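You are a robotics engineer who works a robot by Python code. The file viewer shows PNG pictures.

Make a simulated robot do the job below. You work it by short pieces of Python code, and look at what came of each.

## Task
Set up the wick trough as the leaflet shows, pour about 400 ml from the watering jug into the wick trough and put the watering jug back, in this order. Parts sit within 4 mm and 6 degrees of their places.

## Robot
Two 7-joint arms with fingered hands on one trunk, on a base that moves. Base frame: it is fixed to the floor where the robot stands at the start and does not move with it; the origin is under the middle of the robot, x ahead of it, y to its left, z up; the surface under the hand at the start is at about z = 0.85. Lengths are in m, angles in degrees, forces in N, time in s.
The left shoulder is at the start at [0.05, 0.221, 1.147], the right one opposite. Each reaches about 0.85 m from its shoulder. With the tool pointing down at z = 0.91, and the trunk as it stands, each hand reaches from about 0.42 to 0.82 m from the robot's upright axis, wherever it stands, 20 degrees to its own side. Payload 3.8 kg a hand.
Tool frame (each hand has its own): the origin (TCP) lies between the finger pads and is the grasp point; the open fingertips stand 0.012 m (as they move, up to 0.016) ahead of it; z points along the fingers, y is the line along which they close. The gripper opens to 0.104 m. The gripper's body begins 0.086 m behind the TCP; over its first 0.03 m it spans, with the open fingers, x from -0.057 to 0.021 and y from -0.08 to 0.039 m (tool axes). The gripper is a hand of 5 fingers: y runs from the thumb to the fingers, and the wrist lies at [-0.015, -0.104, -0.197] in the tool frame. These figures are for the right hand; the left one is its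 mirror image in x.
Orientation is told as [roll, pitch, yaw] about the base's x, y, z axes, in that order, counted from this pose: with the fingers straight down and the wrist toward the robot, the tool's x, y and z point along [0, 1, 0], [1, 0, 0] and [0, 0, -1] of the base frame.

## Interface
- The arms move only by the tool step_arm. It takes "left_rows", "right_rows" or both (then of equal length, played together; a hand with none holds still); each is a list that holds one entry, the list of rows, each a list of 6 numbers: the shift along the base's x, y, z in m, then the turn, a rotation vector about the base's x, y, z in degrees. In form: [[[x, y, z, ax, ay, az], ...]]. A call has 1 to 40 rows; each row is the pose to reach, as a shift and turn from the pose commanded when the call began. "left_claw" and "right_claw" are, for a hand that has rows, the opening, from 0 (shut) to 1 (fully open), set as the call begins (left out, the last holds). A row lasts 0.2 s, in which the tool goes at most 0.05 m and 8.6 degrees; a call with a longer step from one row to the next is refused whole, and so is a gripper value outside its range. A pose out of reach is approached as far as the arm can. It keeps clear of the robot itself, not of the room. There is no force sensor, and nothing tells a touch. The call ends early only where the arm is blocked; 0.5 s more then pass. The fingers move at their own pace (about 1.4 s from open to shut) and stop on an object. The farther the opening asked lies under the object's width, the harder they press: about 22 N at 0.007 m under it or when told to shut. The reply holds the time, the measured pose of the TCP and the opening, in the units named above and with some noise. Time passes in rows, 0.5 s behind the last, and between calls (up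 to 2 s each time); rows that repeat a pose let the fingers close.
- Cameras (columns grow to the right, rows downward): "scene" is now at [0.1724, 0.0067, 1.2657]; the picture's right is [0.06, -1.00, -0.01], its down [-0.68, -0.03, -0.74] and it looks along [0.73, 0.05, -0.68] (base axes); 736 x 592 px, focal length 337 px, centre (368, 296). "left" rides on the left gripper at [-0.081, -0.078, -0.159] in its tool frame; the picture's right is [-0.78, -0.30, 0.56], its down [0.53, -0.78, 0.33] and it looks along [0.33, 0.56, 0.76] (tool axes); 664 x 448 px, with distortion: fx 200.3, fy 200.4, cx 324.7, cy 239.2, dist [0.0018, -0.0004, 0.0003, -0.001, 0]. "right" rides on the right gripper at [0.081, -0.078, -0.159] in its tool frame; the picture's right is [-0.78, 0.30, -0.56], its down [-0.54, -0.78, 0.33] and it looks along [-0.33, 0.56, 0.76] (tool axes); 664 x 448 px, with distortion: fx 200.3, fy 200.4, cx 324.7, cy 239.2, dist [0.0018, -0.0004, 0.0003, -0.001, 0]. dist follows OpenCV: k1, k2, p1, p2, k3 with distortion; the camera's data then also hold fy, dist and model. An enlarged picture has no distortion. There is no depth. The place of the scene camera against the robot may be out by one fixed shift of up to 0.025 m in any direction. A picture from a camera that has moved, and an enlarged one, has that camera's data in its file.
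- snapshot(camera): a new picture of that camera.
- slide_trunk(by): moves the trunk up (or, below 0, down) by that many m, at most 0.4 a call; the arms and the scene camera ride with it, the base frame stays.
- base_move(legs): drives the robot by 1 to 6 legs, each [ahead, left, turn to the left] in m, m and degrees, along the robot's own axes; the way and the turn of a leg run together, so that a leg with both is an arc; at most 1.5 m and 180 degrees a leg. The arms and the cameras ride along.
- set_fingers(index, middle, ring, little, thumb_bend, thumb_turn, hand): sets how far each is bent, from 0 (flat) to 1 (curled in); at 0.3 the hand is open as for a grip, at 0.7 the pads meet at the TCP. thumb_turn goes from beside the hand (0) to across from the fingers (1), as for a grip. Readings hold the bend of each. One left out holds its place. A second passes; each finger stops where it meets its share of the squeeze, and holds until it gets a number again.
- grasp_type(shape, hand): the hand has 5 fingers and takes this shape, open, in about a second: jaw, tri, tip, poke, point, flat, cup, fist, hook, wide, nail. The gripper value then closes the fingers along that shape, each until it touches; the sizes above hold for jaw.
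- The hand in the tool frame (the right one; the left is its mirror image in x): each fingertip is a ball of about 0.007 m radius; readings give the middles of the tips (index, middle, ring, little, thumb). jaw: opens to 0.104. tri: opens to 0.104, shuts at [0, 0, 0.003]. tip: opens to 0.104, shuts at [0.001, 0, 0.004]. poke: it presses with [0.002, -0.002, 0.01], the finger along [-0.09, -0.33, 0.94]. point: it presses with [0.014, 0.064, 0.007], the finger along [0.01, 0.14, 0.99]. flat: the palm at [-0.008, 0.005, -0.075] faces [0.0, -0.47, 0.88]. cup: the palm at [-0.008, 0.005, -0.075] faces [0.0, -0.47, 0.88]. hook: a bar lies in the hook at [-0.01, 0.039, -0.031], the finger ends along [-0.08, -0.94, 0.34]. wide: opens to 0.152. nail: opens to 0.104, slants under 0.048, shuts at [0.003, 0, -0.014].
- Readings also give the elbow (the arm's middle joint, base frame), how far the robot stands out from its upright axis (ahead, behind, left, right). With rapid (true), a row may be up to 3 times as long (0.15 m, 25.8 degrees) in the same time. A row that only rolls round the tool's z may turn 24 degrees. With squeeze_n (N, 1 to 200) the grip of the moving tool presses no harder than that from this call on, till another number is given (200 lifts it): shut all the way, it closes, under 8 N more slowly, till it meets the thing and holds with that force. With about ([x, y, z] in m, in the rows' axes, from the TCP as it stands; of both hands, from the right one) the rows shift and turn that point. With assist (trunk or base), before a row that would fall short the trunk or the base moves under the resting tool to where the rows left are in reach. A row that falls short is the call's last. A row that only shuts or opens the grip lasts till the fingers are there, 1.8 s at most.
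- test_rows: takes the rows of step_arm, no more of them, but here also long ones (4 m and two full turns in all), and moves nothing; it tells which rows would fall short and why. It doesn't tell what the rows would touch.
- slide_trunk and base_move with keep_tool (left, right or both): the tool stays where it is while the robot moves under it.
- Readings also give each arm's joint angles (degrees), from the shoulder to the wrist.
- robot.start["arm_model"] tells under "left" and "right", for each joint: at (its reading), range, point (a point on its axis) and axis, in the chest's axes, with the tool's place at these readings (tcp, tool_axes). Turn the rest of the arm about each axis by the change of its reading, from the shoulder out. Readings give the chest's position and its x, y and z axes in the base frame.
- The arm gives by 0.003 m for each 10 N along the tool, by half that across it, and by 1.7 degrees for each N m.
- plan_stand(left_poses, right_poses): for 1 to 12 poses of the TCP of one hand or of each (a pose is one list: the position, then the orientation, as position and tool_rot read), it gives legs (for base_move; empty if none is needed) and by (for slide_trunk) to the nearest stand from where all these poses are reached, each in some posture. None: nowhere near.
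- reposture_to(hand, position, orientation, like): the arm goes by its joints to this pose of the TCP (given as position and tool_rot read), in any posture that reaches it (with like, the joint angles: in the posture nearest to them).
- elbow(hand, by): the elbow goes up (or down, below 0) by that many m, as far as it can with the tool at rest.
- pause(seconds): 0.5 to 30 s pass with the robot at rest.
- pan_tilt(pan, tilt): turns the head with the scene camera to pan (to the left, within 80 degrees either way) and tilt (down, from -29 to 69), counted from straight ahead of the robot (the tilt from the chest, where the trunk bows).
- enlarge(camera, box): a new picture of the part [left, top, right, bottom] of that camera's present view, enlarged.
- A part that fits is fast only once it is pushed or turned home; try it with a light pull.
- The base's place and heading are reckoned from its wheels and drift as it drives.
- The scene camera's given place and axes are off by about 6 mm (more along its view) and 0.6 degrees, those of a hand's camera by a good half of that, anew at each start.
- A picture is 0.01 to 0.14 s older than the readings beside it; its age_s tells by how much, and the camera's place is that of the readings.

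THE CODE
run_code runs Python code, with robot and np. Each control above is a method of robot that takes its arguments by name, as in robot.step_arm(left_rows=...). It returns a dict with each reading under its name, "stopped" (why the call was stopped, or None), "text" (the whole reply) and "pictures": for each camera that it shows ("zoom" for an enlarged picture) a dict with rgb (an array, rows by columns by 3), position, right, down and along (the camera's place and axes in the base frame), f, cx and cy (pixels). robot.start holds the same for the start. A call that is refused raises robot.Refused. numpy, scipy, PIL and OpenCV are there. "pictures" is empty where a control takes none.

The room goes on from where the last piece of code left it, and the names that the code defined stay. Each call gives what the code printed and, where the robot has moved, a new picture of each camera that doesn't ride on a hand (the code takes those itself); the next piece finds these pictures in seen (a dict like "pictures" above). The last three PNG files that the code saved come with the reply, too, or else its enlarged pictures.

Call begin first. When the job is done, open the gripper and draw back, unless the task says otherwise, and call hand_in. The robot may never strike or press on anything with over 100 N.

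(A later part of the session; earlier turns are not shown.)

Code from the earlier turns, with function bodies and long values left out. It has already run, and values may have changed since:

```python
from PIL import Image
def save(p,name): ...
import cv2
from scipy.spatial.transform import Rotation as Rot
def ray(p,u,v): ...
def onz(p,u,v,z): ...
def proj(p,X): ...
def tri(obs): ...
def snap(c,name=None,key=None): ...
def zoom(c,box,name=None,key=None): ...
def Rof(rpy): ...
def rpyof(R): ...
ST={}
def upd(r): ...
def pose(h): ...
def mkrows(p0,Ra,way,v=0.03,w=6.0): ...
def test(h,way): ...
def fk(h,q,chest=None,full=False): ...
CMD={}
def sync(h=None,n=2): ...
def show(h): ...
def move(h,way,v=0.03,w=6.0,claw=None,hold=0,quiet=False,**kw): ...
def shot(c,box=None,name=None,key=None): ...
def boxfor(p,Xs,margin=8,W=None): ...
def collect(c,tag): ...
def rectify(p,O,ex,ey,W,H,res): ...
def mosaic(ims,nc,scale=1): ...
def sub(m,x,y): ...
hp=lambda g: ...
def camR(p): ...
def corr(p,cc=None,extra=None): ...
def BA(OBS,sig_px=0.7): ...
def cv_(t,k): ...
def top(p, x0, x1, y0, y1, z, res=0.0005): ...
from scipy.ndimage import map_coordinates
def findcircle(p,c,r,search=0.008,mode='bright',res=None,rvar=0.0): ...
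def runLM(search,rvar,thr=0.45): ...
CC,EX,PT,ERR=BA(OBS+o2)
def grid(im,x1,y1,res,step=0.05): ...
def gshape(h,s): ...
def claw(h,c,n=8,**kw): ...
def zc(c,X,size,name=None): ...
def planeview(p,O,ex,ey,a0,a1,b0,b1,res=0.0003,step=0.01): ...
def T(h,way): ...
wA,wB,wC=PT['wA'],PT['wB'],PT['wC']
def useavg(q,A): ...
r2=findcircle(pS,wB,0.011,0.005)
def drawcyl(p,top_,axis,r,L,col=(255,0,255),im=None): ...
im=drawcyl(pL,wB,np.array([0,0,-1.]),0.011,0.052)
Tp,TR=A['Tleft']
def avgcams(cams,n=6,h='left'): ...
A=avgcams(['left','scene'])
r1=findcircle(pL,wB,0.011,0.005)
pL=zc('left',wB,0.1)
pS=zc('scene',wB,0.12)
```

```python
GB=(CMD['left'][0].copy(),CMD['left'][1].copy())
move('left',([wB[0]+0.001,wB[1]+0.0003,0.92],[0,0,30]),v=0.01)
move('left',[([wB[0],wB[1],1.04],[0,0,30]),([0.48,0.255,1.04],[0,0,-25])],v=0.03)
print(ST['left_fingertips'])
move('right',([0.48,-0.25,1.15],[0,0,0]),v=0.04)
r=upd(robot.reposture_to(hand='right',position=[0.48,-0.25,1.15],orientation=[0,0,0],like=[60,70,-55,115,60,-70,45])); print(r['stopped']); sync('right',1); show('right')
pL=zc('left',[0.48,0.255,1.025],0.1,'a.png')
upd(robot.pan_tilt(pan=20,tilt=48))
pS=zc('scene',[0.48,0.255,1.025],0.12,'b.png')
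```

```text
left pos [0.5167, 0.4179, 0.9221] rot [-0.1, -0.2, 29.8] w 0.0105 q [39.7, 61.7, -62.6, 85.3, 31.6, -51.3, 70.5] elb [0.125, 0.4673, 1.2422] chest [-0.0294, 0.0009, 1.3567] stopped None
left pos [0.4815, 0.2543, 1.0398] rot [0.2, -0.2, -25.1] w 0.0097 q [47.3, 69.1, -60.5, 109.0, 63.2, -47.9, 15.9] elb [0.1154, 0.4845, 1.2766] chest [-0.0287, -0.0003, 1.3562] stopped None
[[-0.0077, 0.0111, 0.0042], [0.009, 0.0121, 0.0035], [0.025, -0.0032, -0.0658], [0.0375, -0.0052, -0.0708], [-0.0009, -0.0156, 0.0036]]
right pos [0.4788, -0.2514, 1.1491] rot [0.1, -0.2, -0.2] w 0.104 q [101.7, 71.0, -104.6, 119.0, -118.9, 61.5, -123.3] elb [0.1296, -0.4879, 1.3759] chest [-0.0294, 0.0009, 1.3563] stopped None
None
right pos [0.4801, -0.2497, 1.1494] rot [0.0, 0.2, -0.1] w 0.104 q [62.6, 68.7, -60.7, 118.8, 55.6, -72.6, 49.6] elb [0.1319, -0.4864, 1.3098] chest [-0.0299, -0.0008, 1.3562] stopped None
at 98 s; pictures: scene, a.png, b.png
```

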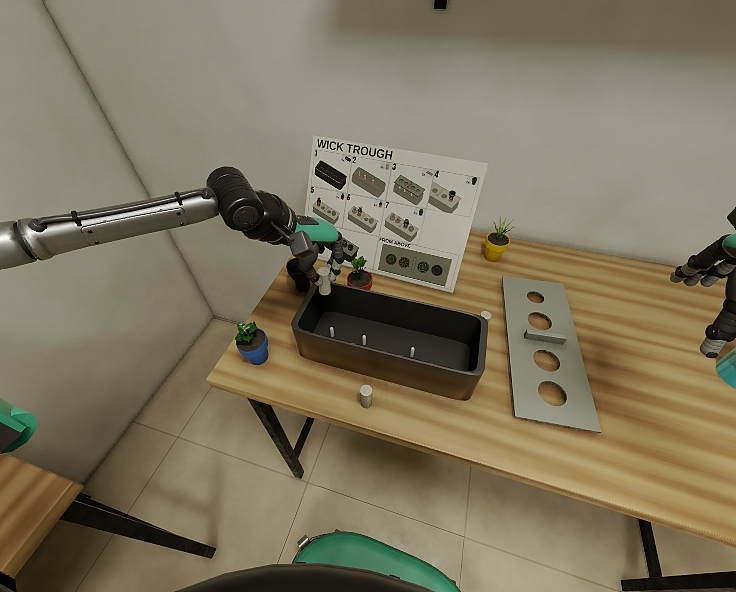

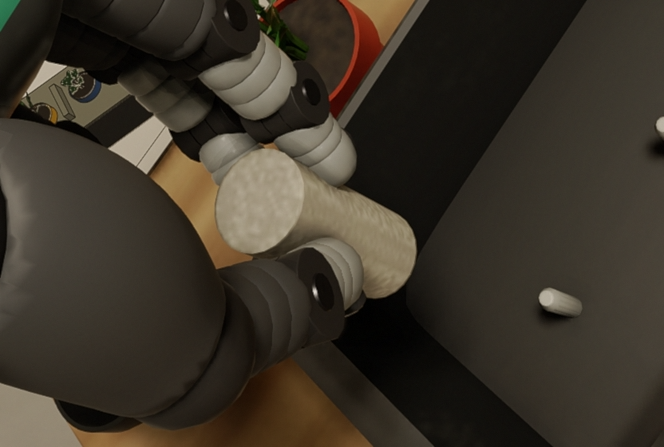

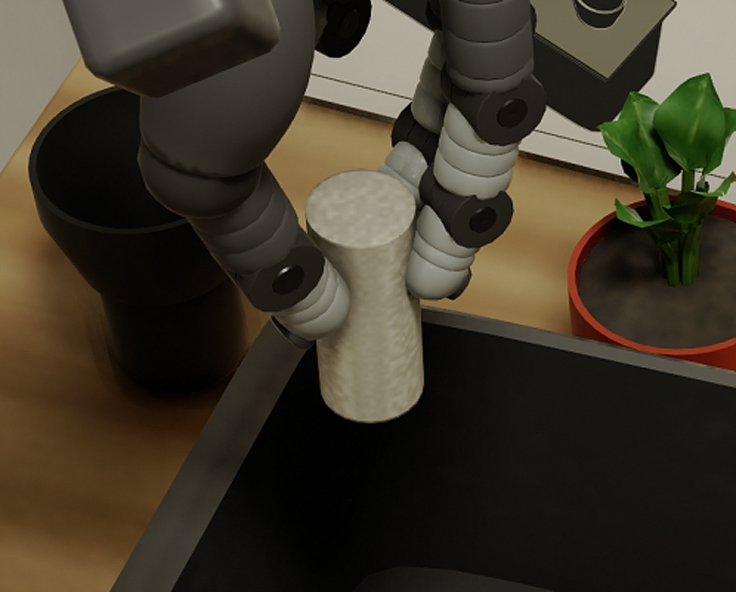

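```python
from scipy.optimize import minimize
def edgemaps(p,sig):
    g=np.asarray(p['rgb']).astype(np.float32); g=cv2.GaussianBlur(g,(0,0),sig)
    return cv2.Sobel(g,cv2.CV_32F,1,0)/8*sig, cv2.Sobel(g,cv2.CV_32F,0,1)/8*sig
def cylcontour(p,top_,ax,r,L):
    # ax: from top to bottom. returns points and tangents of the visible contour
    c=p['position']; w=c-top_; wp=w-ax*(w@ax); d=np.linalg.norm(wp); a=wp/d; b=np.cross(ax,a); al=np.arccos(min(1,r/d))
    Xs=[];Ts=[]
    for s in [1,-1]:
        for l in np.linspace(0.03,0.97,25)*L: Xs.append(top_+ax*l+r*(np.cos(al)*a+s*np.sin(al)*b));Ts.append(ax)
    for th in np.linspace(-al,al,22): Xs.append(top_+ax*L+r*(np.cos(th)*a+np.sin(th)*b));Ts.append(-np.sin(th)*a+np.cos(th)*b)
    for th in np.linspace(0,2*np.pi,40,endpoint=False): Xs.append(top_+r*(np.cos(th)*a+np.sin(th)*b));Ts.append(-np.sin(th)*a+np.cos(th)*b)
    return np.array(Xs),np.array(Ts)
def contourscore(p,E,Xs,Ts):
    uv=proj(p,Xs); t=proj(p,Xs+Ts*1e-4)-uv; t/=np.linalg.norm(t,axis=1,keepdims=True)+1e-12
    mx=uv[:,0].astype(np.float32)[None];my=uv[:,1].astype(np.float32)[None]
    gx=np.stack([map_coordinates(E[0][...,k],[uv[:,1],uv[:,0]],order=1) for k in range(3)],1);gy=np.stack([map_coordinates(E[1][...,k],[uv[:,1],uv[:,0]],order=1) for k in range(3)],1)
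    gn=np.linalg.norm(gx*-t[:,1:]+gy*t[:,:1],axis=1); gt=np.linalg.norm(gx*t[:,:1]+gy*t[:,1:],axis=1)
    return np.mean(np.sqrt(np.maximum(gn-gt,0)+0.3))
def fitwick(ps,top0,ax0=np.array([0,0,-1.]),r=0.0109,L=0.052,sigs=(6,3,1.5),shifts=False):
    def get(x):
        ax=ax0+np.array([x[3],x[4],0])*0.03; ax/=np.linalg.norm(ax); mid=top0+ax0*L/2+x[:3]*0.001
        return mid-ax*L/2,ax
    x=np.zeros(5)
    for sg in sigs:
        Es=[edgemaps(p,sg) for p in ps]
        def f(x):
            t,ax=get(x); return -sum(contourscore(p,E,*cylcontour(p,t,ax,r,L)) for p,E in zip(ps,Es))
        o=minimize(f,x,method='Nelder-Mead',options={'initial_simplex':np.vstack([x,x+np.eye(5)*sg/3]),'xatol':0.02,'fatol':1e-4,'maxfev':700}); x=o.x
    t,ax=get(x); return t,ax,-o.fun/len(ps)
def viswick(ps,t,ax,name='a.png',r=0.0109,L=0.052,extra=()):
    ims=[]
    for p in ps:
        im=np.asarray(p['rgb']).astype(np.uint8).copy()
        for u,v in proj(p,cylcontour(p,t,ax,r,L)[0]): cv2.circle(im,(int(round(u)),int(round(v))),1,(255,0,255),-1)
        for X in extra:
            u,v=proj(p,X)[0]; cv2.drawMarker(im,(int(round(u)),int(round(v))),(0,255,0),cv2.MARKER_CROSS,10,1)
        h_=448; ims.append(cv2.resize(im,(int(im.shape[1]*h_/im.shape[0]),h_))[:, :][:, max(0,(int(im.shape[1]*h_/im.shape[0])-500)//2):][:,:500])
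    Image.fromarray(np.hstack(ims)).save(name)
print(T('right',[([0.5,-0.1,1.1],[0,0,35]),([0.52,0.0,1.06],[0,0,70])])[:200])
move('right',[([0.5,-0.1,1.1],[0,0,35]),([0.52,0.0,1.06],[0,0,70])],v=0.04,w=8)
upd(robot.pause(seconds=0.5)); show('left')
p,R=pose('left'); X=p+[0,0,-0.015]
ps=[zc(c,X,0.09) for c in ['left','scene','right']]
t,ax,sc=fitwick(ps,p+[0,0,0.012]); print(t,ax,sc,'bottom',t+ax*0.052,'rel',t-p); viswick(ps,t,ax)
```

```text
every row is in reach
right fingertips at the last pose, as now bent (base frame): [[0.534, 0.056, 1.058], [0.55, 0.051, 1.057], [0.567, 0.046, 1.061], [0.58, 0.039, 1.08], [0.5, -0.056, 1.058]]
right pos [0.5202, -0.0017, 1.0593] rot [0.0, -0.5, 70.2] w 0.104 q [63.2, 27.2, -67.8, 80.9, 80.2, -60.2, -25.8] elb [0.2602, -0.3322, 1.2415] chest [-0.0299, -0.0007, 1.3562] stopped None
left pos [0.4807, 0.2547, 1.0414] rot [0.1, -0.2, -25.1] w 0.0111 q [48.7, 69.6, -62.1, 109.1, 63.6, -47.4, 16.3] elb [0.1161, 0.4863, 1.2838] chest [-0.0297, -0.0005, 1.3562] stopped None
[0.482  0.2563 1.0514] [-0.0113  0.0542 -0.9985] 3.5059431655037785 bottom [0.4814 0.2591 0.9995] rel [0.0013 0.0016 0.01  ]
at 101 s; pictures: scene, a.png
```

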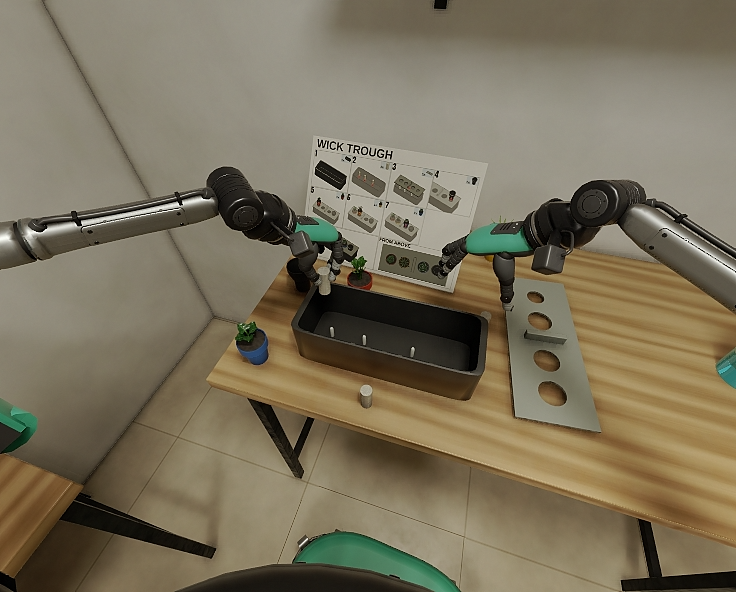

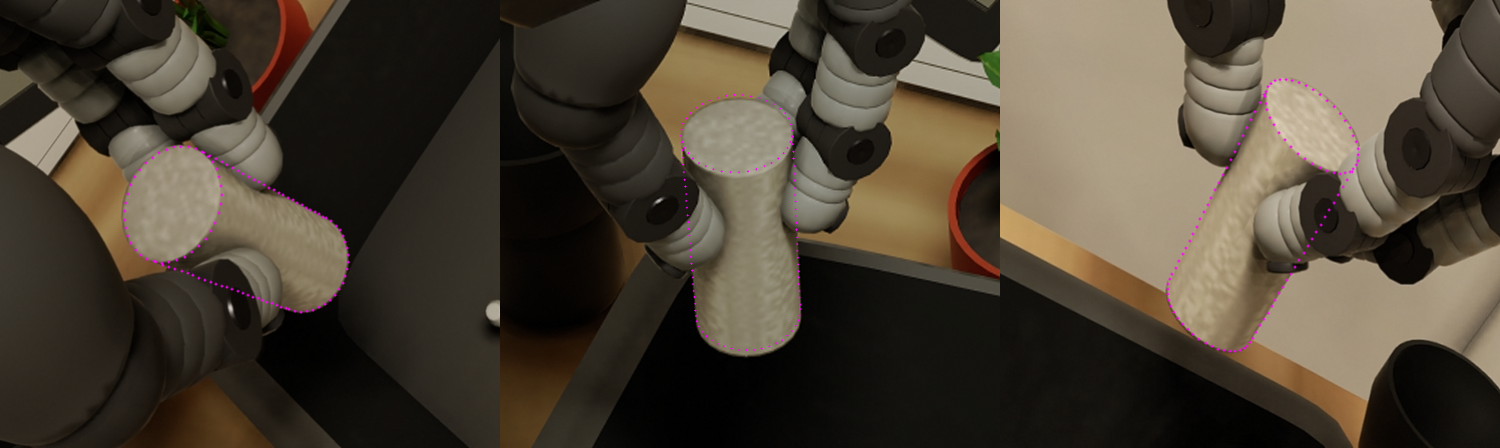

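```python
DOWN=np.array([0,0,-1.])
def rot_between(a,b):
    v=np.cross(a,b); s=np.linalg.norm(v)
    return np.eye(3) if s<1e-9 else Rot.from_rotvec(v/s*np.arctan2(s,a@b)).as_matrix()
def aim(h,pt,ax,target,tilt=True):
    # new commanded pose so that the held point pt goes to target and axis ax points down
    p,R=CMD[h]; Q=rot_between(ax,DOWN) if tilt else np.eye(3)
    return (np.array(target)+Q@(p-pt),Q@R)
def pegfix(q,names,search=0.004,verbose=True):
    ds=[]
    for n in names:
        X,rr,sc,vis=findcircle(q,PT[n],0.0026,search,'bright')
        if verbose: print(q['cam'],n,np.round((X-PT[n])*1000,1),round(sc,2))
        if sc>0.4: ds.append(PT[n]-X)
    q=dict(q)
    if ds: q['position']=q['position']+np.mean(ds,0)
    return q
tgt=aim('left',t+ax*0.052,ax,PT['p1']+[0,0,0.022])
move('left',[(tgt[0]+[0,0,0.07],tgt[1]),tgt],v=0.015)
upd(robot.pause(seconds=0.5))
X=PT['p1']+[0,0,0.03]
ps=[pegfix(zc(c,X,0.11),['p1']) for c in ['left','scene','right']]
t,ax,sc=fitwick(ps,PT['p1']+[0,0,0.074]); print(t,ax,sc,'bottom-peg',(t+ax*0.052-PT['p1'])*1000); viswick(ps,t,ax,extra=[PT['p1']])
shot('right',None,'b.png');print(ST['left_fingertips'])
```

```text
left pos [0.4793, 0.2525, 0.9475] rot [-2.5, -1.9, -25.0] w 0.0115 q [40.2, 64.6, -65.3, 99.9, 59.0, -34.0, 14.8] elb [0.1182, 0.4739, 1.2474] chest [-0.03, -0.0007, 1.3562] stopped None
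left p1 [-3.2 -2.3  0. ] 0.51
scene p1 [-0.3 -0.2  0. ] 0.54
right p1 [0.3 0.7 0. ] 0.58
[0.4798 0.2546 0.9584] [-0.0043 -0.0011 -1.    ] 4.153222397477895 bottom-peg [-0.7591 -0.2825 22.6852]
[[-0.0099, 0.0087, 0.0041], [0.0094, 0.0141, 0.0049], [0.025, -0.0032, -0.0658], [0.0375, -0.0052, -0.0708], [0.0003, -0.0158, 0.0026]]
at 103 s; pictures: scene, a.png, b.png
```

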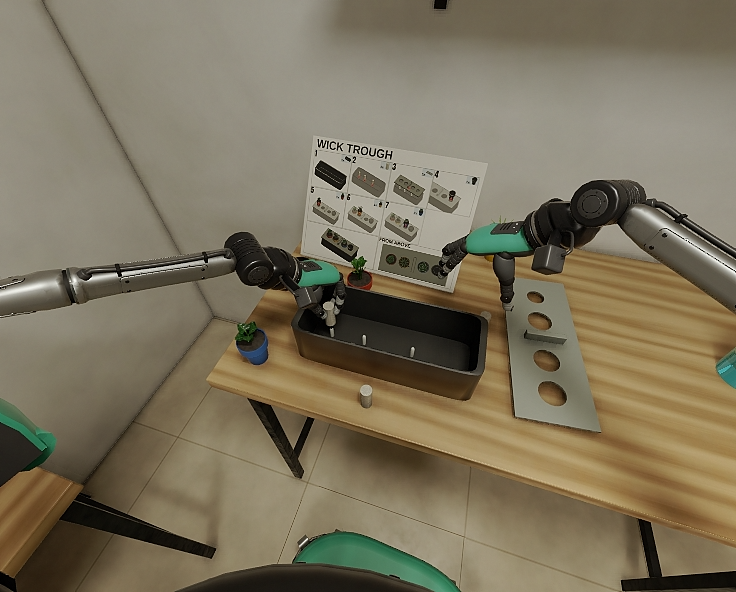

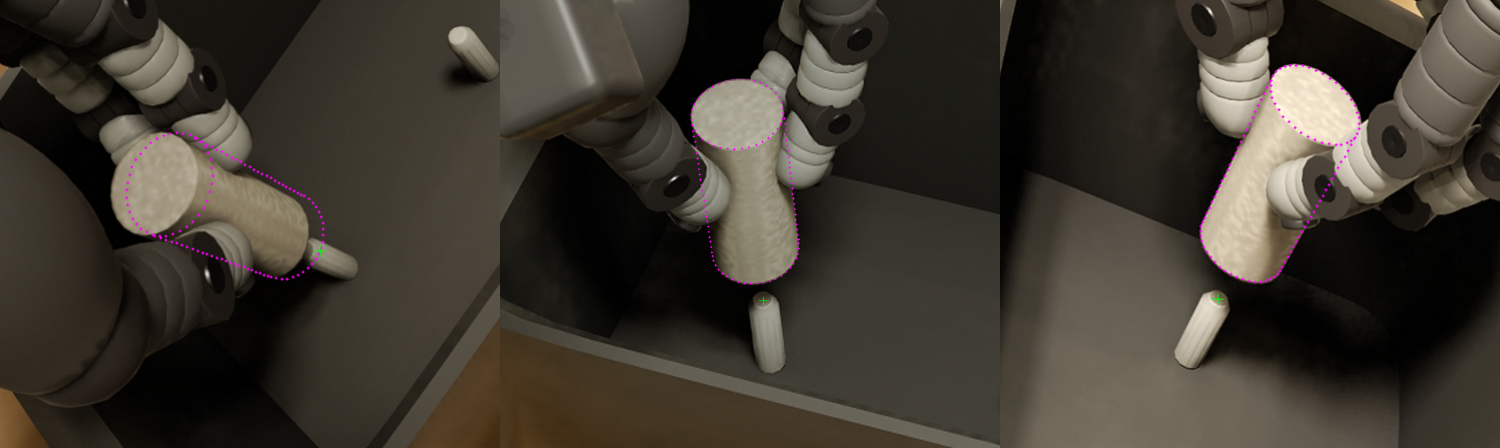

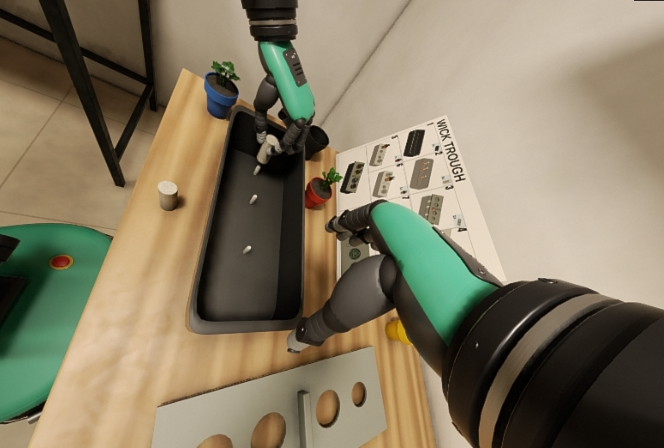

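```python
def nudge(h,d,v=0.004,**kw):
    p,R=CMD[h]; return move(h,(p+np.array(d,float),R),v=v,**kw)
def wickcheck(peg,h_bottom,refs={'left':['p2'],'scene':['p2','p3'],'right':['p2','p3']},name='a.png',fixes=None,cams=('left','scene','right')):
    X=PT[peg]+[0,0,h_bottom+0.02]; ps=[]
    for c in cams:
        q=zc(c,X,0.11)
        if refs.get(c):
            ds=[]
            for n in refs[c]:
                z=zc(c,PT[n],0.06); Y,rr,sc,vis=findcircle(z,PT[n],0.0026,0.003,'bright')
                if sc>0.45: ds.append(PT[n]-Y)
            if ds: q['position']=q['position']+np.mean(ds,0)
            print(c,np.round(np.array(ds)*1000,1).tolist())
        ps.append(q)
    t,ax,sc=fitwick(ps,PT[peg]+[0,0,h_bottom+0.052]); print('top',t,'ax',ax,round(sc,2),'bottom-peg',np.round((t+ax*0.052-PT[peg])*1000,1)); viswick(ps,t,ax,name,extra=[PT[peg]])
    return t,ax
nudge('left',[0.0006,0.0003,-0.0197],v=0.005)
upd(robot.pause(seconds=0.5))
t,ax=wickcheck('p1',0.003);print(ST['left_fingertips'])
```

```text
left pos [0.4791, 0.253, 0.9276] rot [-2.4, -2.0, -24.9] w 0.0106 q [39.0, 62.7, -65.9, 97.1, 58.1, -32.0, 14.0] elb [0.121, 0.4676, 1.2435] chest [-0.0298, -0.0007, 1.3562] stopped None
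left [[0.0, -1.1, 0.0]]
scene [[0.1, -0.1, 0.0], [0.1, -0.1, 0.0]]
right [[-0.5, -0.6, 0.0], [-0.4, -0.3, 0.0]]
top [0.4795 0.255  0.9389] ax [-0.0042 -0.041  -0.9992] 4.99 bottom-peg [-1.  -2.   3.2]
[[-0.0097, 0.0079, 0.003], [0.0082, 0.0147, 0.0035], [0.025, -0.0032, -0.0658], [0.0375, -0.0052, -0.0708], [0.0013, -0.0154, 0.0029]]
at 105 s; pictures: scene, a.png
```

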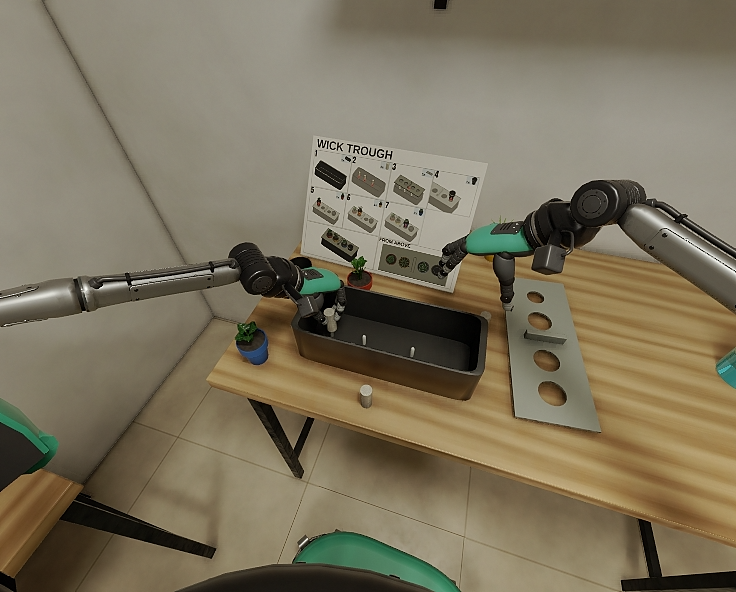

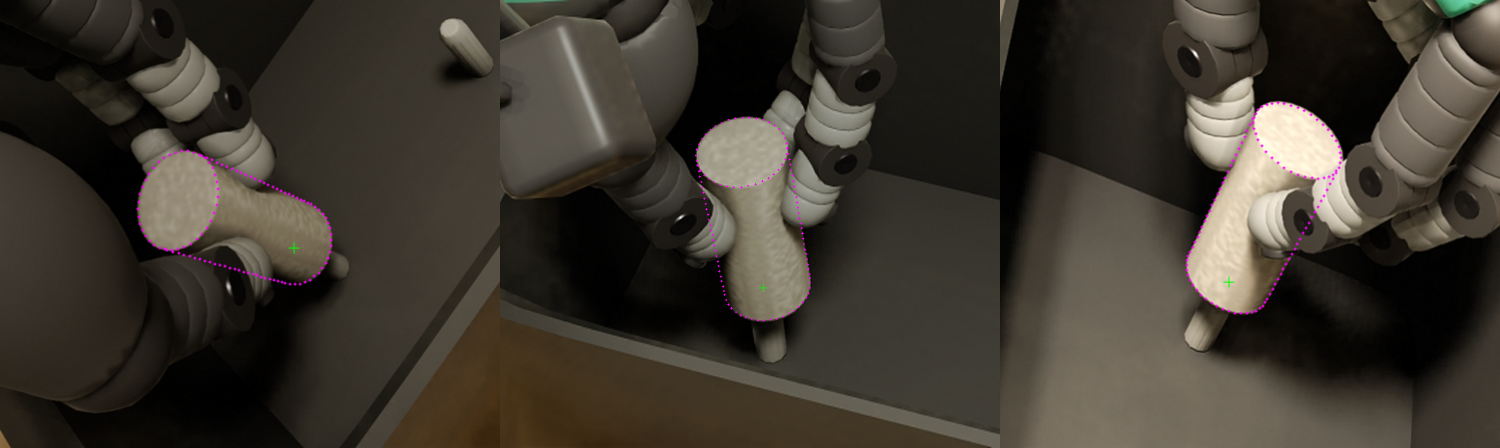

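```python
tgt=aim('left',t+ax*0.052,ax,PT['p1']+[0,0,0.003])
move('left',[tgt,tgt,(tgt[0]+[0,0,-0.009],tgt[1])],v=0.003)
t,ax=wickcheck('p1',-0.006);print(ST['left_fingertips'],CMD['left'][0])
```

```text
left pos [0.4807, 0.2535, 0.9177] rot [-0.3, -1.2, -25.1] w 0.0109 q [38.4, 61.3, -66.0, 96.5, 53.4, -33.1, 16.4] elb [0.1197, 0.4643, 1.2345] chest [-0.0299, -0.0007, 1.3562] stopped None
left [[1.0, -0.1, 0.0]]
scene [[0.2, -0.1, 0.0], [0.1, -0.2, 0.0]]
right [[-0.5, -0.6, 0.0], [-0.4, -0.3, 0.0]]
top [0.4805 0.2543 0.9294] ax [ 0.0003  0.0041 -1.    ] 4.83 bottom-peg [ 0.2 -0.3 -6.3]
[[-0.0097, 0.0079, 0.003], [0.0095, 0.013, 0.0042], [0.025, -0.0032, -0.0658], [0.0375, -0.0052, -0.0708], [0.0008, -0.0149, 0.0031]] [0.4798 0.2536 0.9175]
at 106 s; pictures: scene, a.png
```

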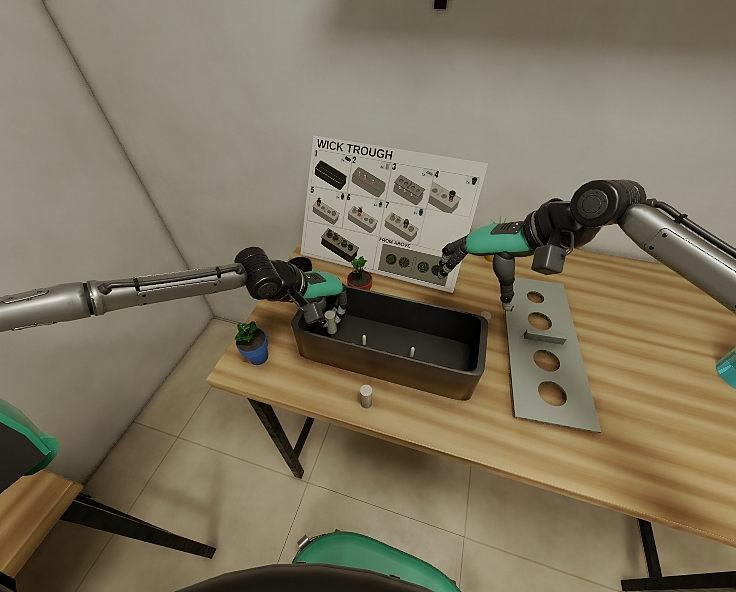

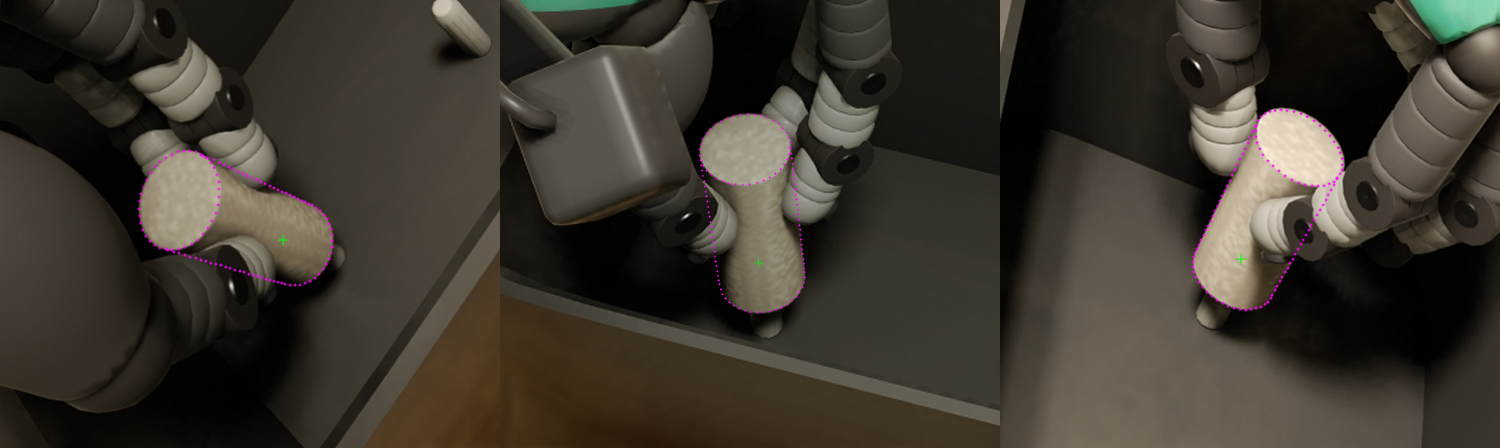

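```python
nudge('left',[0,0,-0.015],v=0.003)
t,ax=wickcheck('p1',-0.021);print(ST['left_fingertips'],CMD['left'][0])
ims=[]
for c in ['scene','right','left']:
    q=zc(c,PT['p2']-[0,0,0.013],0.05); n=q['position']-PT['p2']; n[2]=0; n/=np.linalg.norm(n); e=np.cross([0,0,1],n)
    ims.append(planeview(q,np.r_[PT['p2'][:2],0.85]+n*0.004,e,DOWN,-0.015,0.015,-0.04,0.005,res=0.0001,step=0.005))
Image.fromarray(mosaic(ims,3)).save('b.png')
```

```text
left pos [0.4811, 0.2525, 0.9038] rot [-0.3, -1.2, -25.1] w 0.0111 q [37.5, 59.9, -66.4, 94.2, 52.7, -31.5, 15.9] elb [0.1233, 0.4615, 1.2311] chest [-0.0299, -0.0007, 1.3562] stopped None
left [[0.2, -1.1, 0.0]]
scene [[0.1, -0.1, 0.0], [0.1, -0.1, 0.0]]
right [[-0.5, -0.6, 0.0], [-0.4, -0.3, 0.0]]
top [0.4797 0.2537 0.9151] ax [ 0.0185  0.0133 -0.9997] 4.38 bottom-peg [  0.4  -0.4 -20.6]
[[-0.0098, 0.0082, 0.003], [0.0088, 0.0138, 0.0028], [0.025, -0.0032, -0.0658], [0.0375, -0.0052, -0.0708], [0.0, -0.0152, 0.0025]] [0.4798 0.2536 0.9025]
at 108 s; pictures: scene, a.png, b.png
```

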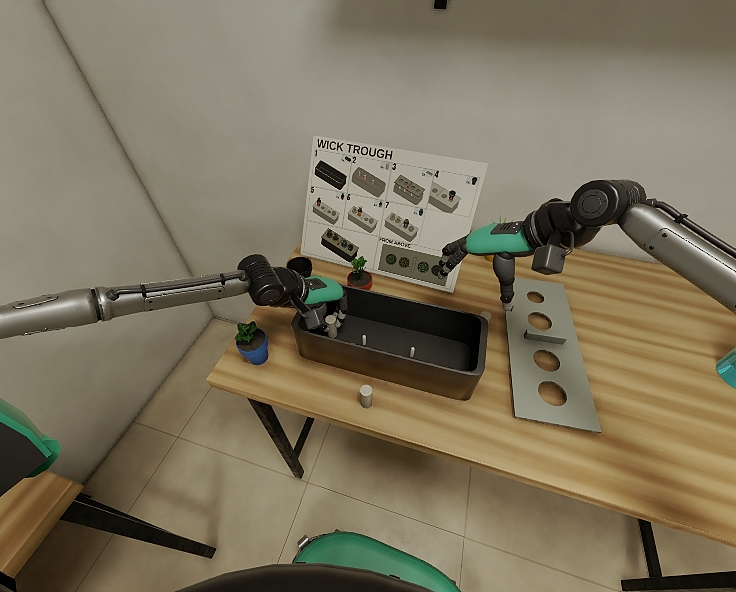

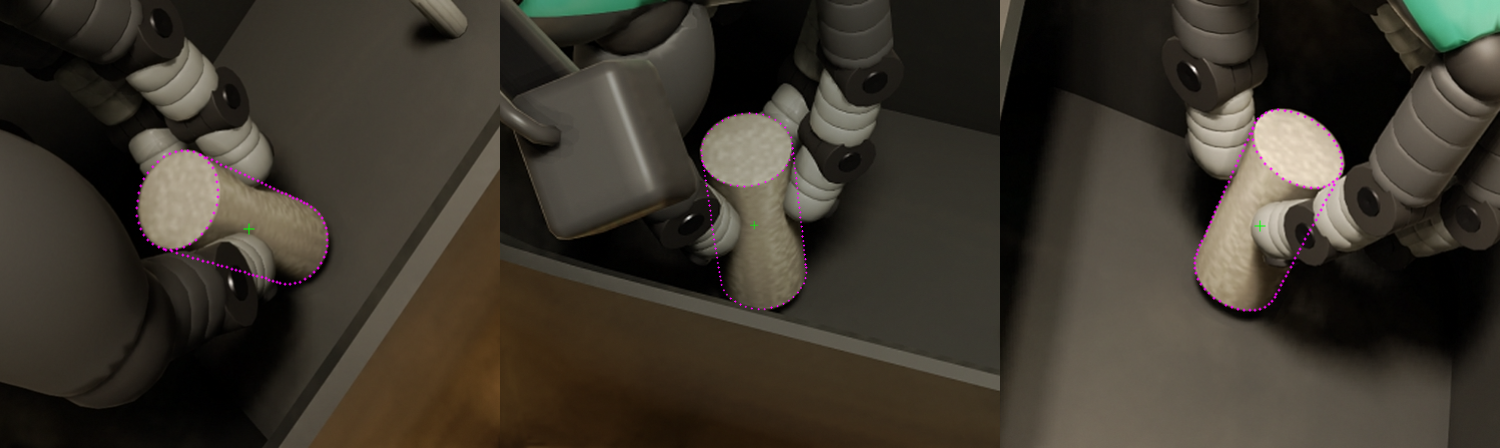

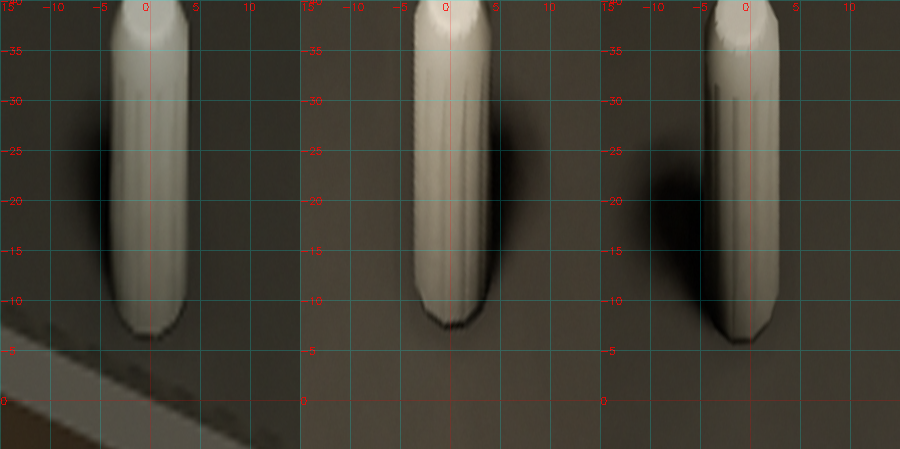

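```python
nudge('left',[0.0003,0.0004,-0.008],v=0.002,hold=2)
t,ax=wickcheck('p1',-0.0265);print(ST['left_fingertips'],CMD['left'][0])
```

```text
left pos [0.4816, 0.2539, 0.8984] rot [-0.3, -1.3, -25.1] w 0.0105 q [37.2, 59.2, -66.5, 93.1, 52.7, -30.8, 15.4] elb [0.1244, 0.459, 1.2255] chest [-0.0302, -0.0009, 1.3562] stopped None
left [[-1.4, -1.9, 0.0]]
scene [[0.1, -0.1, 0.0], [0.1, -0.2, 0.0]]
right [[-0.5, -0.6, 0.0], [-0.4, -0.2, 0.0]]
top [0.4802 0.2552 0.9091] ax [ 0.011   0.0089 -0.9999] 4.13 bottom-peg [  0.5   0.9 -26.6]
[[-0.0098, 0.0082, 0.003], [0.0087, 0.0126, 0.003], [0.025, -0.0032, -0.0658], [0.0375, -0.0052, -0.0708], [-0.0022, -0.0165, 0.0032]] [0.4801 0.254  0.8945]
at 109 s; pictures: scene, a.png
```

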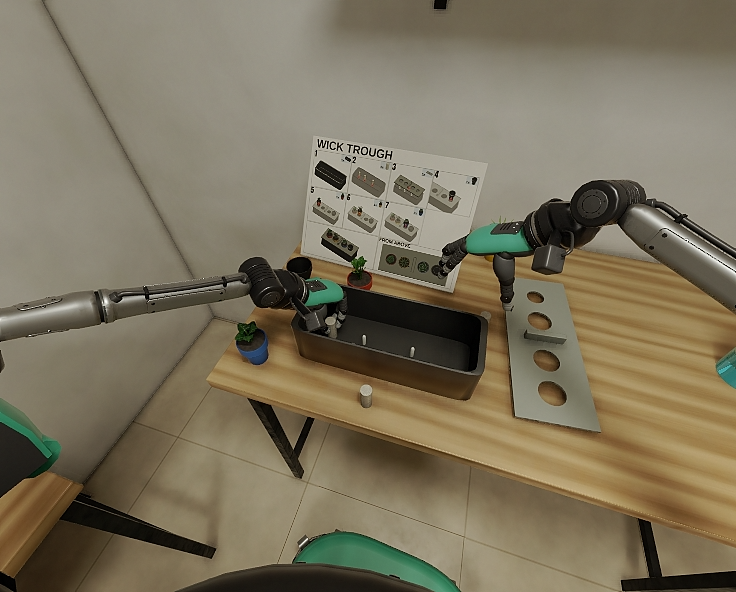

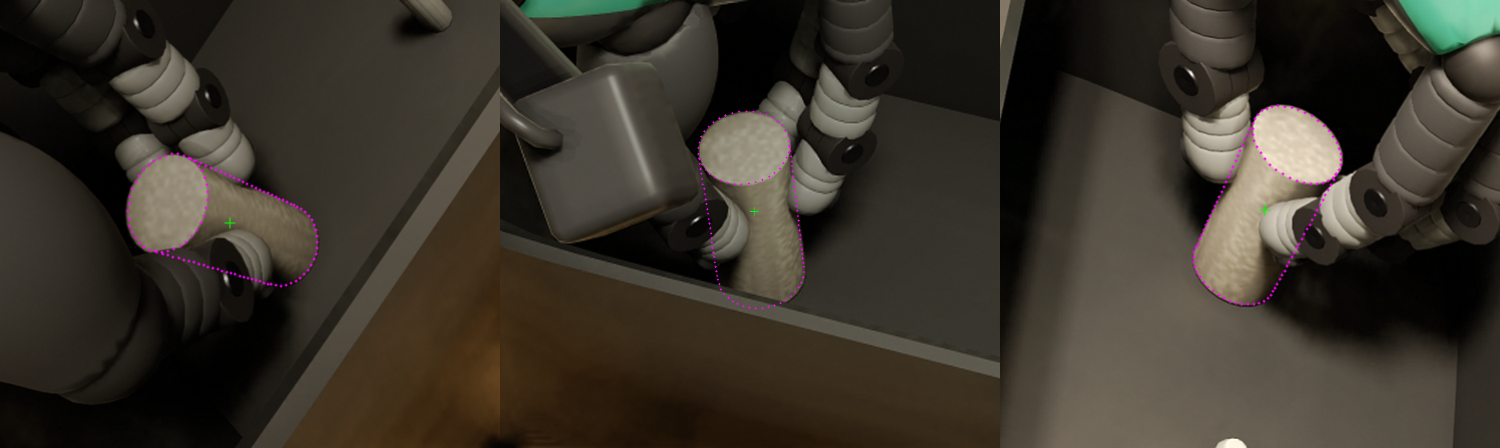

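```python
nudge('left',[0,0,-0.0015],v=0.002,hold=1)
t,ax=wickcheck('p1',-0.0265,cams=('scene','right'))
nudge('left',[0,0,0.0065],v=0.002,hold=1)
t,ax=wickcheck('p1',-0.0265,cams=('scene','right'));print(ST['left_fingertips'],CMD['left'][0])
```

```text
left pos [0.4817, 0.2541, 0.8982] rot [-0.3, -1.5, -24.9] w 0.0102 q [37.2, 59.2, -66.5, 92.9, 52.8, -30.7, 15.3] elb [0.124, 0.4561, 1.2265] chest [-0.0289, -0.0014, 1.356] stopped None
scene [[0.1, -0.1, 0.0], [0.1, -0.1, 0.0]]
right [[-0.8, 0.5, 0.0], [-1.0, 0.5, 0.0]]
top [0.4805 0.2548 0.909 ] ax [ 0.001   0.0044 -1.    ] 4.59 bottom-peg [  0.3   0.2 -26.7]
left pos [0.4808, 0.253, 0.8997] rot [-0.2, -1.3, -24.9] w 0.0117 q [37.3, 59.6, -66.3, 93.7, 52.6, -31.2, 15.7] elb [0.1231, 0.4616, 1.2274] chest [-0.0277, -0.0001, 1.3563] stopped None
scene [[0.1, -0.1, 0.0], [0.1, -0.2, 0.0]]
right [[0.3, -0.4, 0.0], [0.3, -0.5, 0.0]]
top [0.4806 0.2566 0.9109] ax [-0.0011 -0.0376 -0.9993] 4.78 bottom-peg [  0.2  -0.2 -24.8]
[[-0.0089, 0.0069, 0.0032], [0.0092, 0.0136, 0.0037], [0.025, -0.0032, -0.0658], [0.0375, -0.0052, -0.0708], [0.0011, -0.0163, 0.0036]] [0.4801 0.254  0.8995]
at 111 s; pictures: scene, a.png
```

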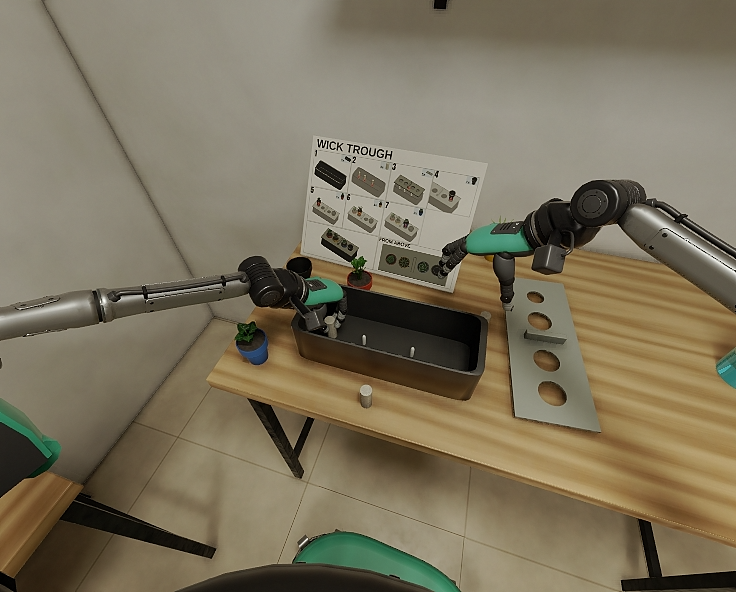

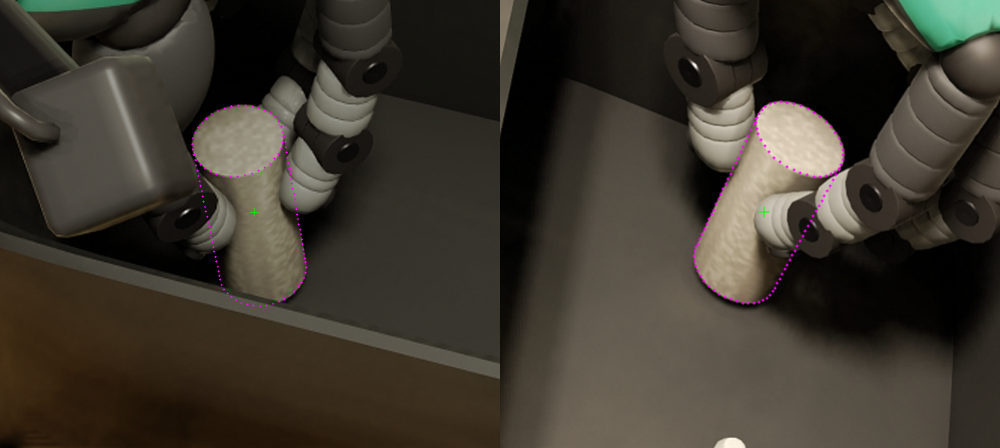

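```python
nudge('left',[0,0,-0.0045],v=0.002,hold=1)
nudge('left',[0,0,0.002],v=0.002)
claw('left',0.32,n=5)
nudge('left',[0,0,0.03],v=0.008)
nudge('left',[0,0,0.10],v=0.025)
t,ax=wickcheck('p1',-0.0265)
```

```text
left pos [0.4803, 0.2516, 0.8989] rot [-0.2, -1.4, -24.9] w 0.0108 q [37.1, 59.3, -66.4, 93.2, 52.6, -30.8, 15.5] elb [0.1216, 0.4568, 1.2264] chest [-0.0289, 0.0003, 1.3554] stopped None
left pos [0.48, 0.2519, 0.8989] rot [-0.2, -1.3, -24.9] w 0.0107 q [37.1, 59.4, -66.4, 93.4, 52.5, -30.9, 15.6] elb [0.1228, 0.4581, 1.225] chest [-0.0284, 0.0002, 1.3554] stopped None
left w 0.0332 bend [0.57, 0.57, 0.95, 0.96, 0.58, 1.0] tips [[-0.0092, 0.0234, 0.004], [0.0082, 0.0233, 0.0043], [0.0252, -0.0075, -0.0555], [0.0354, -0.0076, -0.0621], [-0.0005, -0.0254, 0.0024]] 
left pos [0.4817, 0.2542, 0.9276] rot [-0.1, -1.4, -24.9] w 0.0332 q [38.5, 62.0, -65.0, 97.6, 54.0, -34.1, 16.1] elb [0.1239, 0.4677, 1.2357] chest [-0.0293, -0.0007, 1.3561] stopped None
left pos [0.4806, 0.2537, 1.0287] rot [-0.2, -1.4, -24.9] w 0.0332 q [47.1, 69.7, -62.4, 108.8, 62.2, -44.6, 16.9] elb [0.1128, 0.4837, 1.2786] chest [-0.0288, -0.0009, 1.3533] stopped None
left [[-1.2, -0.2, 0.0]]
scene [[0.2, -0.1, 0.0], [0.1, -0.2, 0.0]]
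right [[0.3, -0.3, 0.0], [0.3, -0.5, 0.0]]
top [0.4807 0.2547 0.9087] ax [ 0.0003  0.0034 -1.    ] 5.28 bottom-peg [  0.5  -0.  -27.1]
at 117 s; pictures: scene, a.png
```

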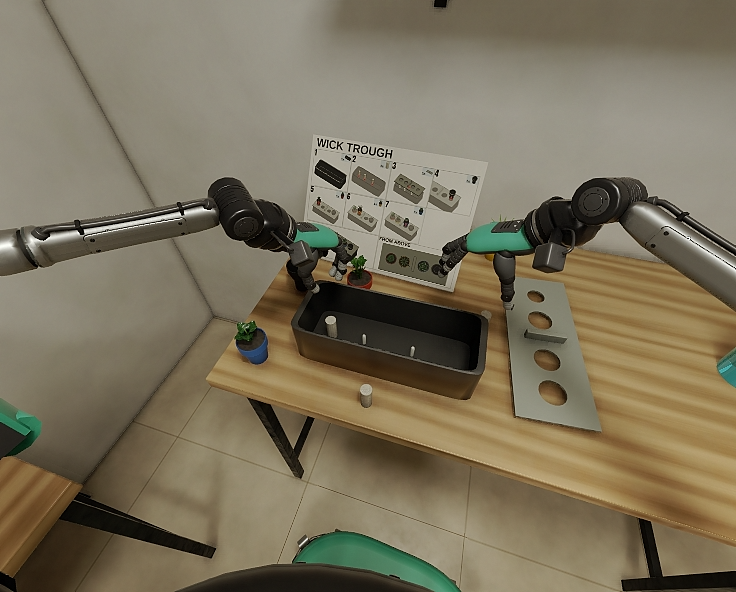

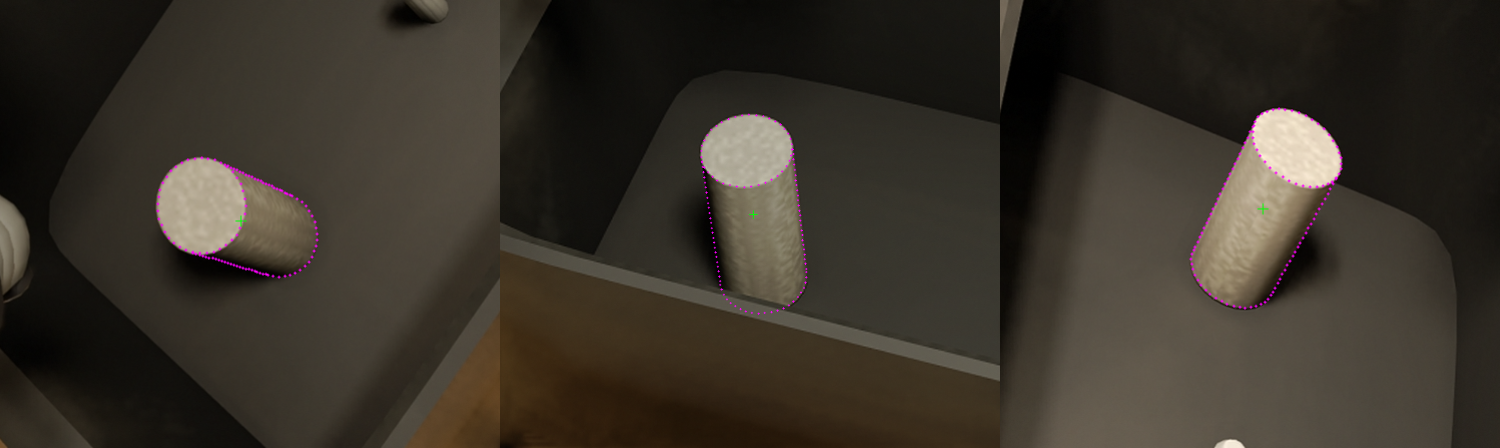

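```python
move('right',([0.54,-0.13,1.08],[0,0,60]),v=0.04)
move('left',[([0.42,0.2,1.05],[0,0,10]),([wA[0],wA[1],1.0],[0,0,55])],v=0.04,w=8,claw=0.38)
move('left',([wA[0],wA[1],0.93],[0,0,55]),v=0.015)
upd(robot.pause(seconds=0.5))
pL=zc('left',wA,0.2,'a.png'); pR=zc('right',wA+[0,0,0.03],0.2,'b.png')
pL=zc('left',wA,0.1)
print(findcircle(pL,wA,0.011,0.005)[:3],wA,ST['left_position'])
```

```text
right pos [0.54, -0.1305, 1.0806] rot [0.0, -0.3, 60.1] w 0.104 q [61.6, 43.2, -62.1, 85.8, 85.0, -61.4, -26.9] elb [0.2177, -0.4005, 1.2599] chest [-0.0287, -0.0005, 1.3549] stopped None
left pos [0.3627, 0.1306, 1.0001] rot [0.0, -0.4, 55.0] w 0.0373 q [57.5, 37.6, -87.1, 120.4, 32.2, -114.9, 131.9] elb [0.2228, 0.3794, 1.2205] chest [-0.0277, -0.0011, 1.3543] stopped None
left pos [0.3632, 0.1332, 0.9308] rot [0.2, -0.1, 55.1] w 0.0373 q [52.8, 35.5, -91.9, 112.0, 26.3, -107.0, 133.5] elb [0.2122, 0.3668, 1.2045] chest [-0.0287, 0.0008, 1.356] stopped None
(array([0.3624, 0.1314, 0.9025]), 0.011, 0.3489797115325928) [0.3622 0.1327 0.9025] [0.363, 0.1332, 0.931]
at 123 s; pictures: scene, a.png, b.png
```

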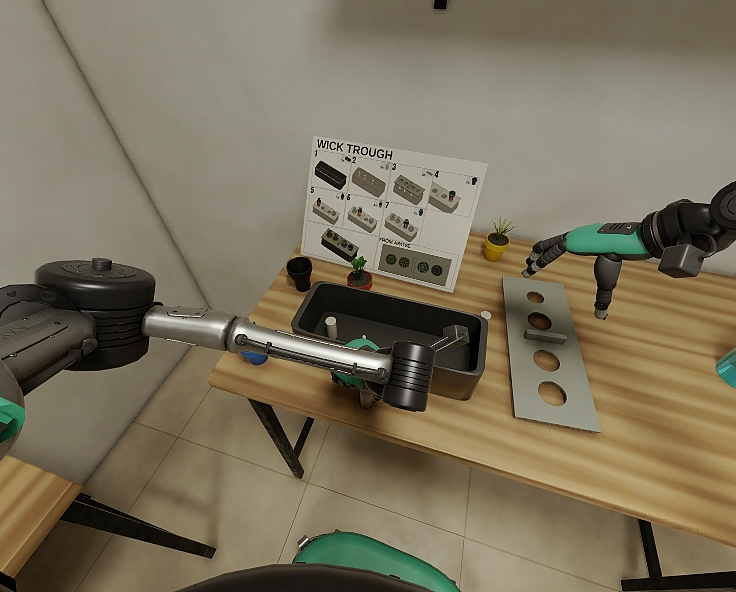

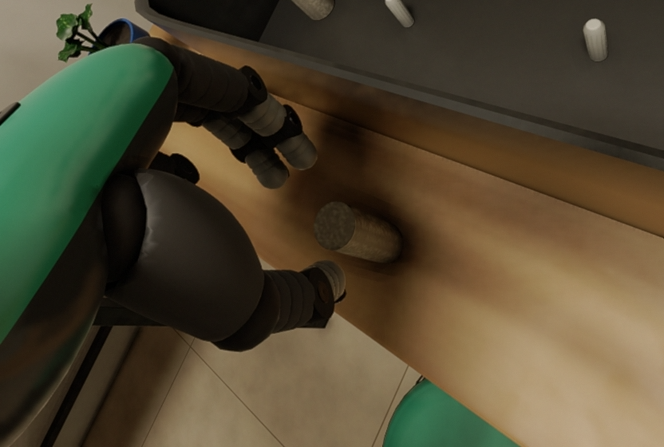

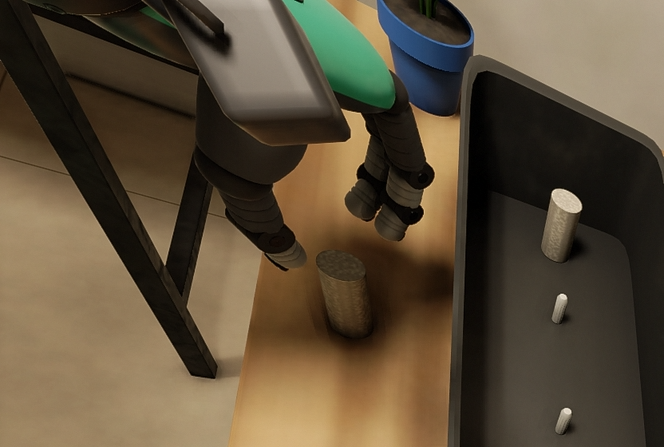

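```python
nudge('left',[-0.0003,-0.001,-0.040],v=0.01)
claw('left',0.28,n=3,squeeze_n=14)
claw('left',0.0,n=7,squeeze_n=14)
zc('left',wA,0.1,'b.png')
nudge('left',[0,0,0.03],v=0.01)
move('left',[([wA[0],wA[1],1.01],[0,0,45]),([PT['p2'][0],PT['p2'][1],1.01],[0,0,-10])],v=0.03,w=7)
move('right',([0.52,-0.06,1.06],[0,0,70]),v=0.04)
print(ST['left_fingertips'])
t,ax=wickcheck('p2',1.01+0.011-0.052-0.8836,refs={'left':['p3'],'scene':['p3'],'right':['p3']})
```

```text
left pos [0.3613, 0.1301, 0.8915] rot [0.2, -0.1, 55.1] w 0.0373 q [49.6, 33.2, -93.5, 105.8, 22.9, -102.5, 134.2] elb [0.2045, 0.3573, 1.1849] chest [-0.0287, 0.0007, 1.356] stopped None
left w 0.0293 bend [0.59, 0.59, 0.95, 0.96, 0.58, 1.0] tips [[-0.0094, 0.0224, 0.0038], [0.0083, 0.021, 0.0034], [0.0252, -0.0075, -0.0555], [0.0354, -0.0076, -0.0621], [-0.0002, -0.0216, 0.0029]] 
left w 0.0162 bend [0.66, 0.65, 1.0, 1.0, 0.63, 1.0] tips [[-0.0092, 0.0114, 0.0032], [0.0093, 0.0138, 0.004], [0.0248, -0.0063, -0.0633], [0.0363, -0.0073, -0.0668], [0.0001, -0.0157, 0.0028]] 
left pos [0.3631, 0.1309, 0.9211] rot [0.1, -0.2, 55.1] w 0.0162 q [52.0, 34.8, -92.3, 110.4, 25.4, -106.1, 133.7] elb [0.211, 0.3629, 1.1964] chest [-0.0287, 0.0007, 1.3556] stopped None
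left pos [0.4839, 0.1822, 1.01] rot [0.2, 0.2, -10.1] w 0.0153 q [71.4, 58.8, -93.1, 111.0, 41.6, -52.6, 58.9] elb [0.1774, 0.4547, 1.2957] chest [-0.0288, -0.0001, 1.355] stopped None
right pos [0.5202, -0.0597, 1.0602] rot [0.1, -0.2, 70.2] w 0.104 q [61.8, 35.2, -65.7, 84.1, 84.8, -61.4, -31.2] elb [0.2401, -0.3698, 1.2464] chest [-0.0303, -0.0007, 1.3549] stopped None
[[-0.0083, 0.0119, 0.0027], [0.009, 0.0131, 0.0037], [0.0248, -0.0037, -0.0649], [0.0371, -0.0047, -0.0708], [-0.0007, -0.016, 0.003]]
left [[-0.3, -0.2, 0.0]]
scene [[0.0, 0.4, 0.0]]
right [[-0.3, -0.2, 0.0]]
top [0.4828 0.1837 1.0229] ax [ 0.02   -0.0387 -0.9991] 4.76 bottom-peg [-0.3 -0.3 87.3]
at 132 s; pictures: scene, b.png, a.png
```

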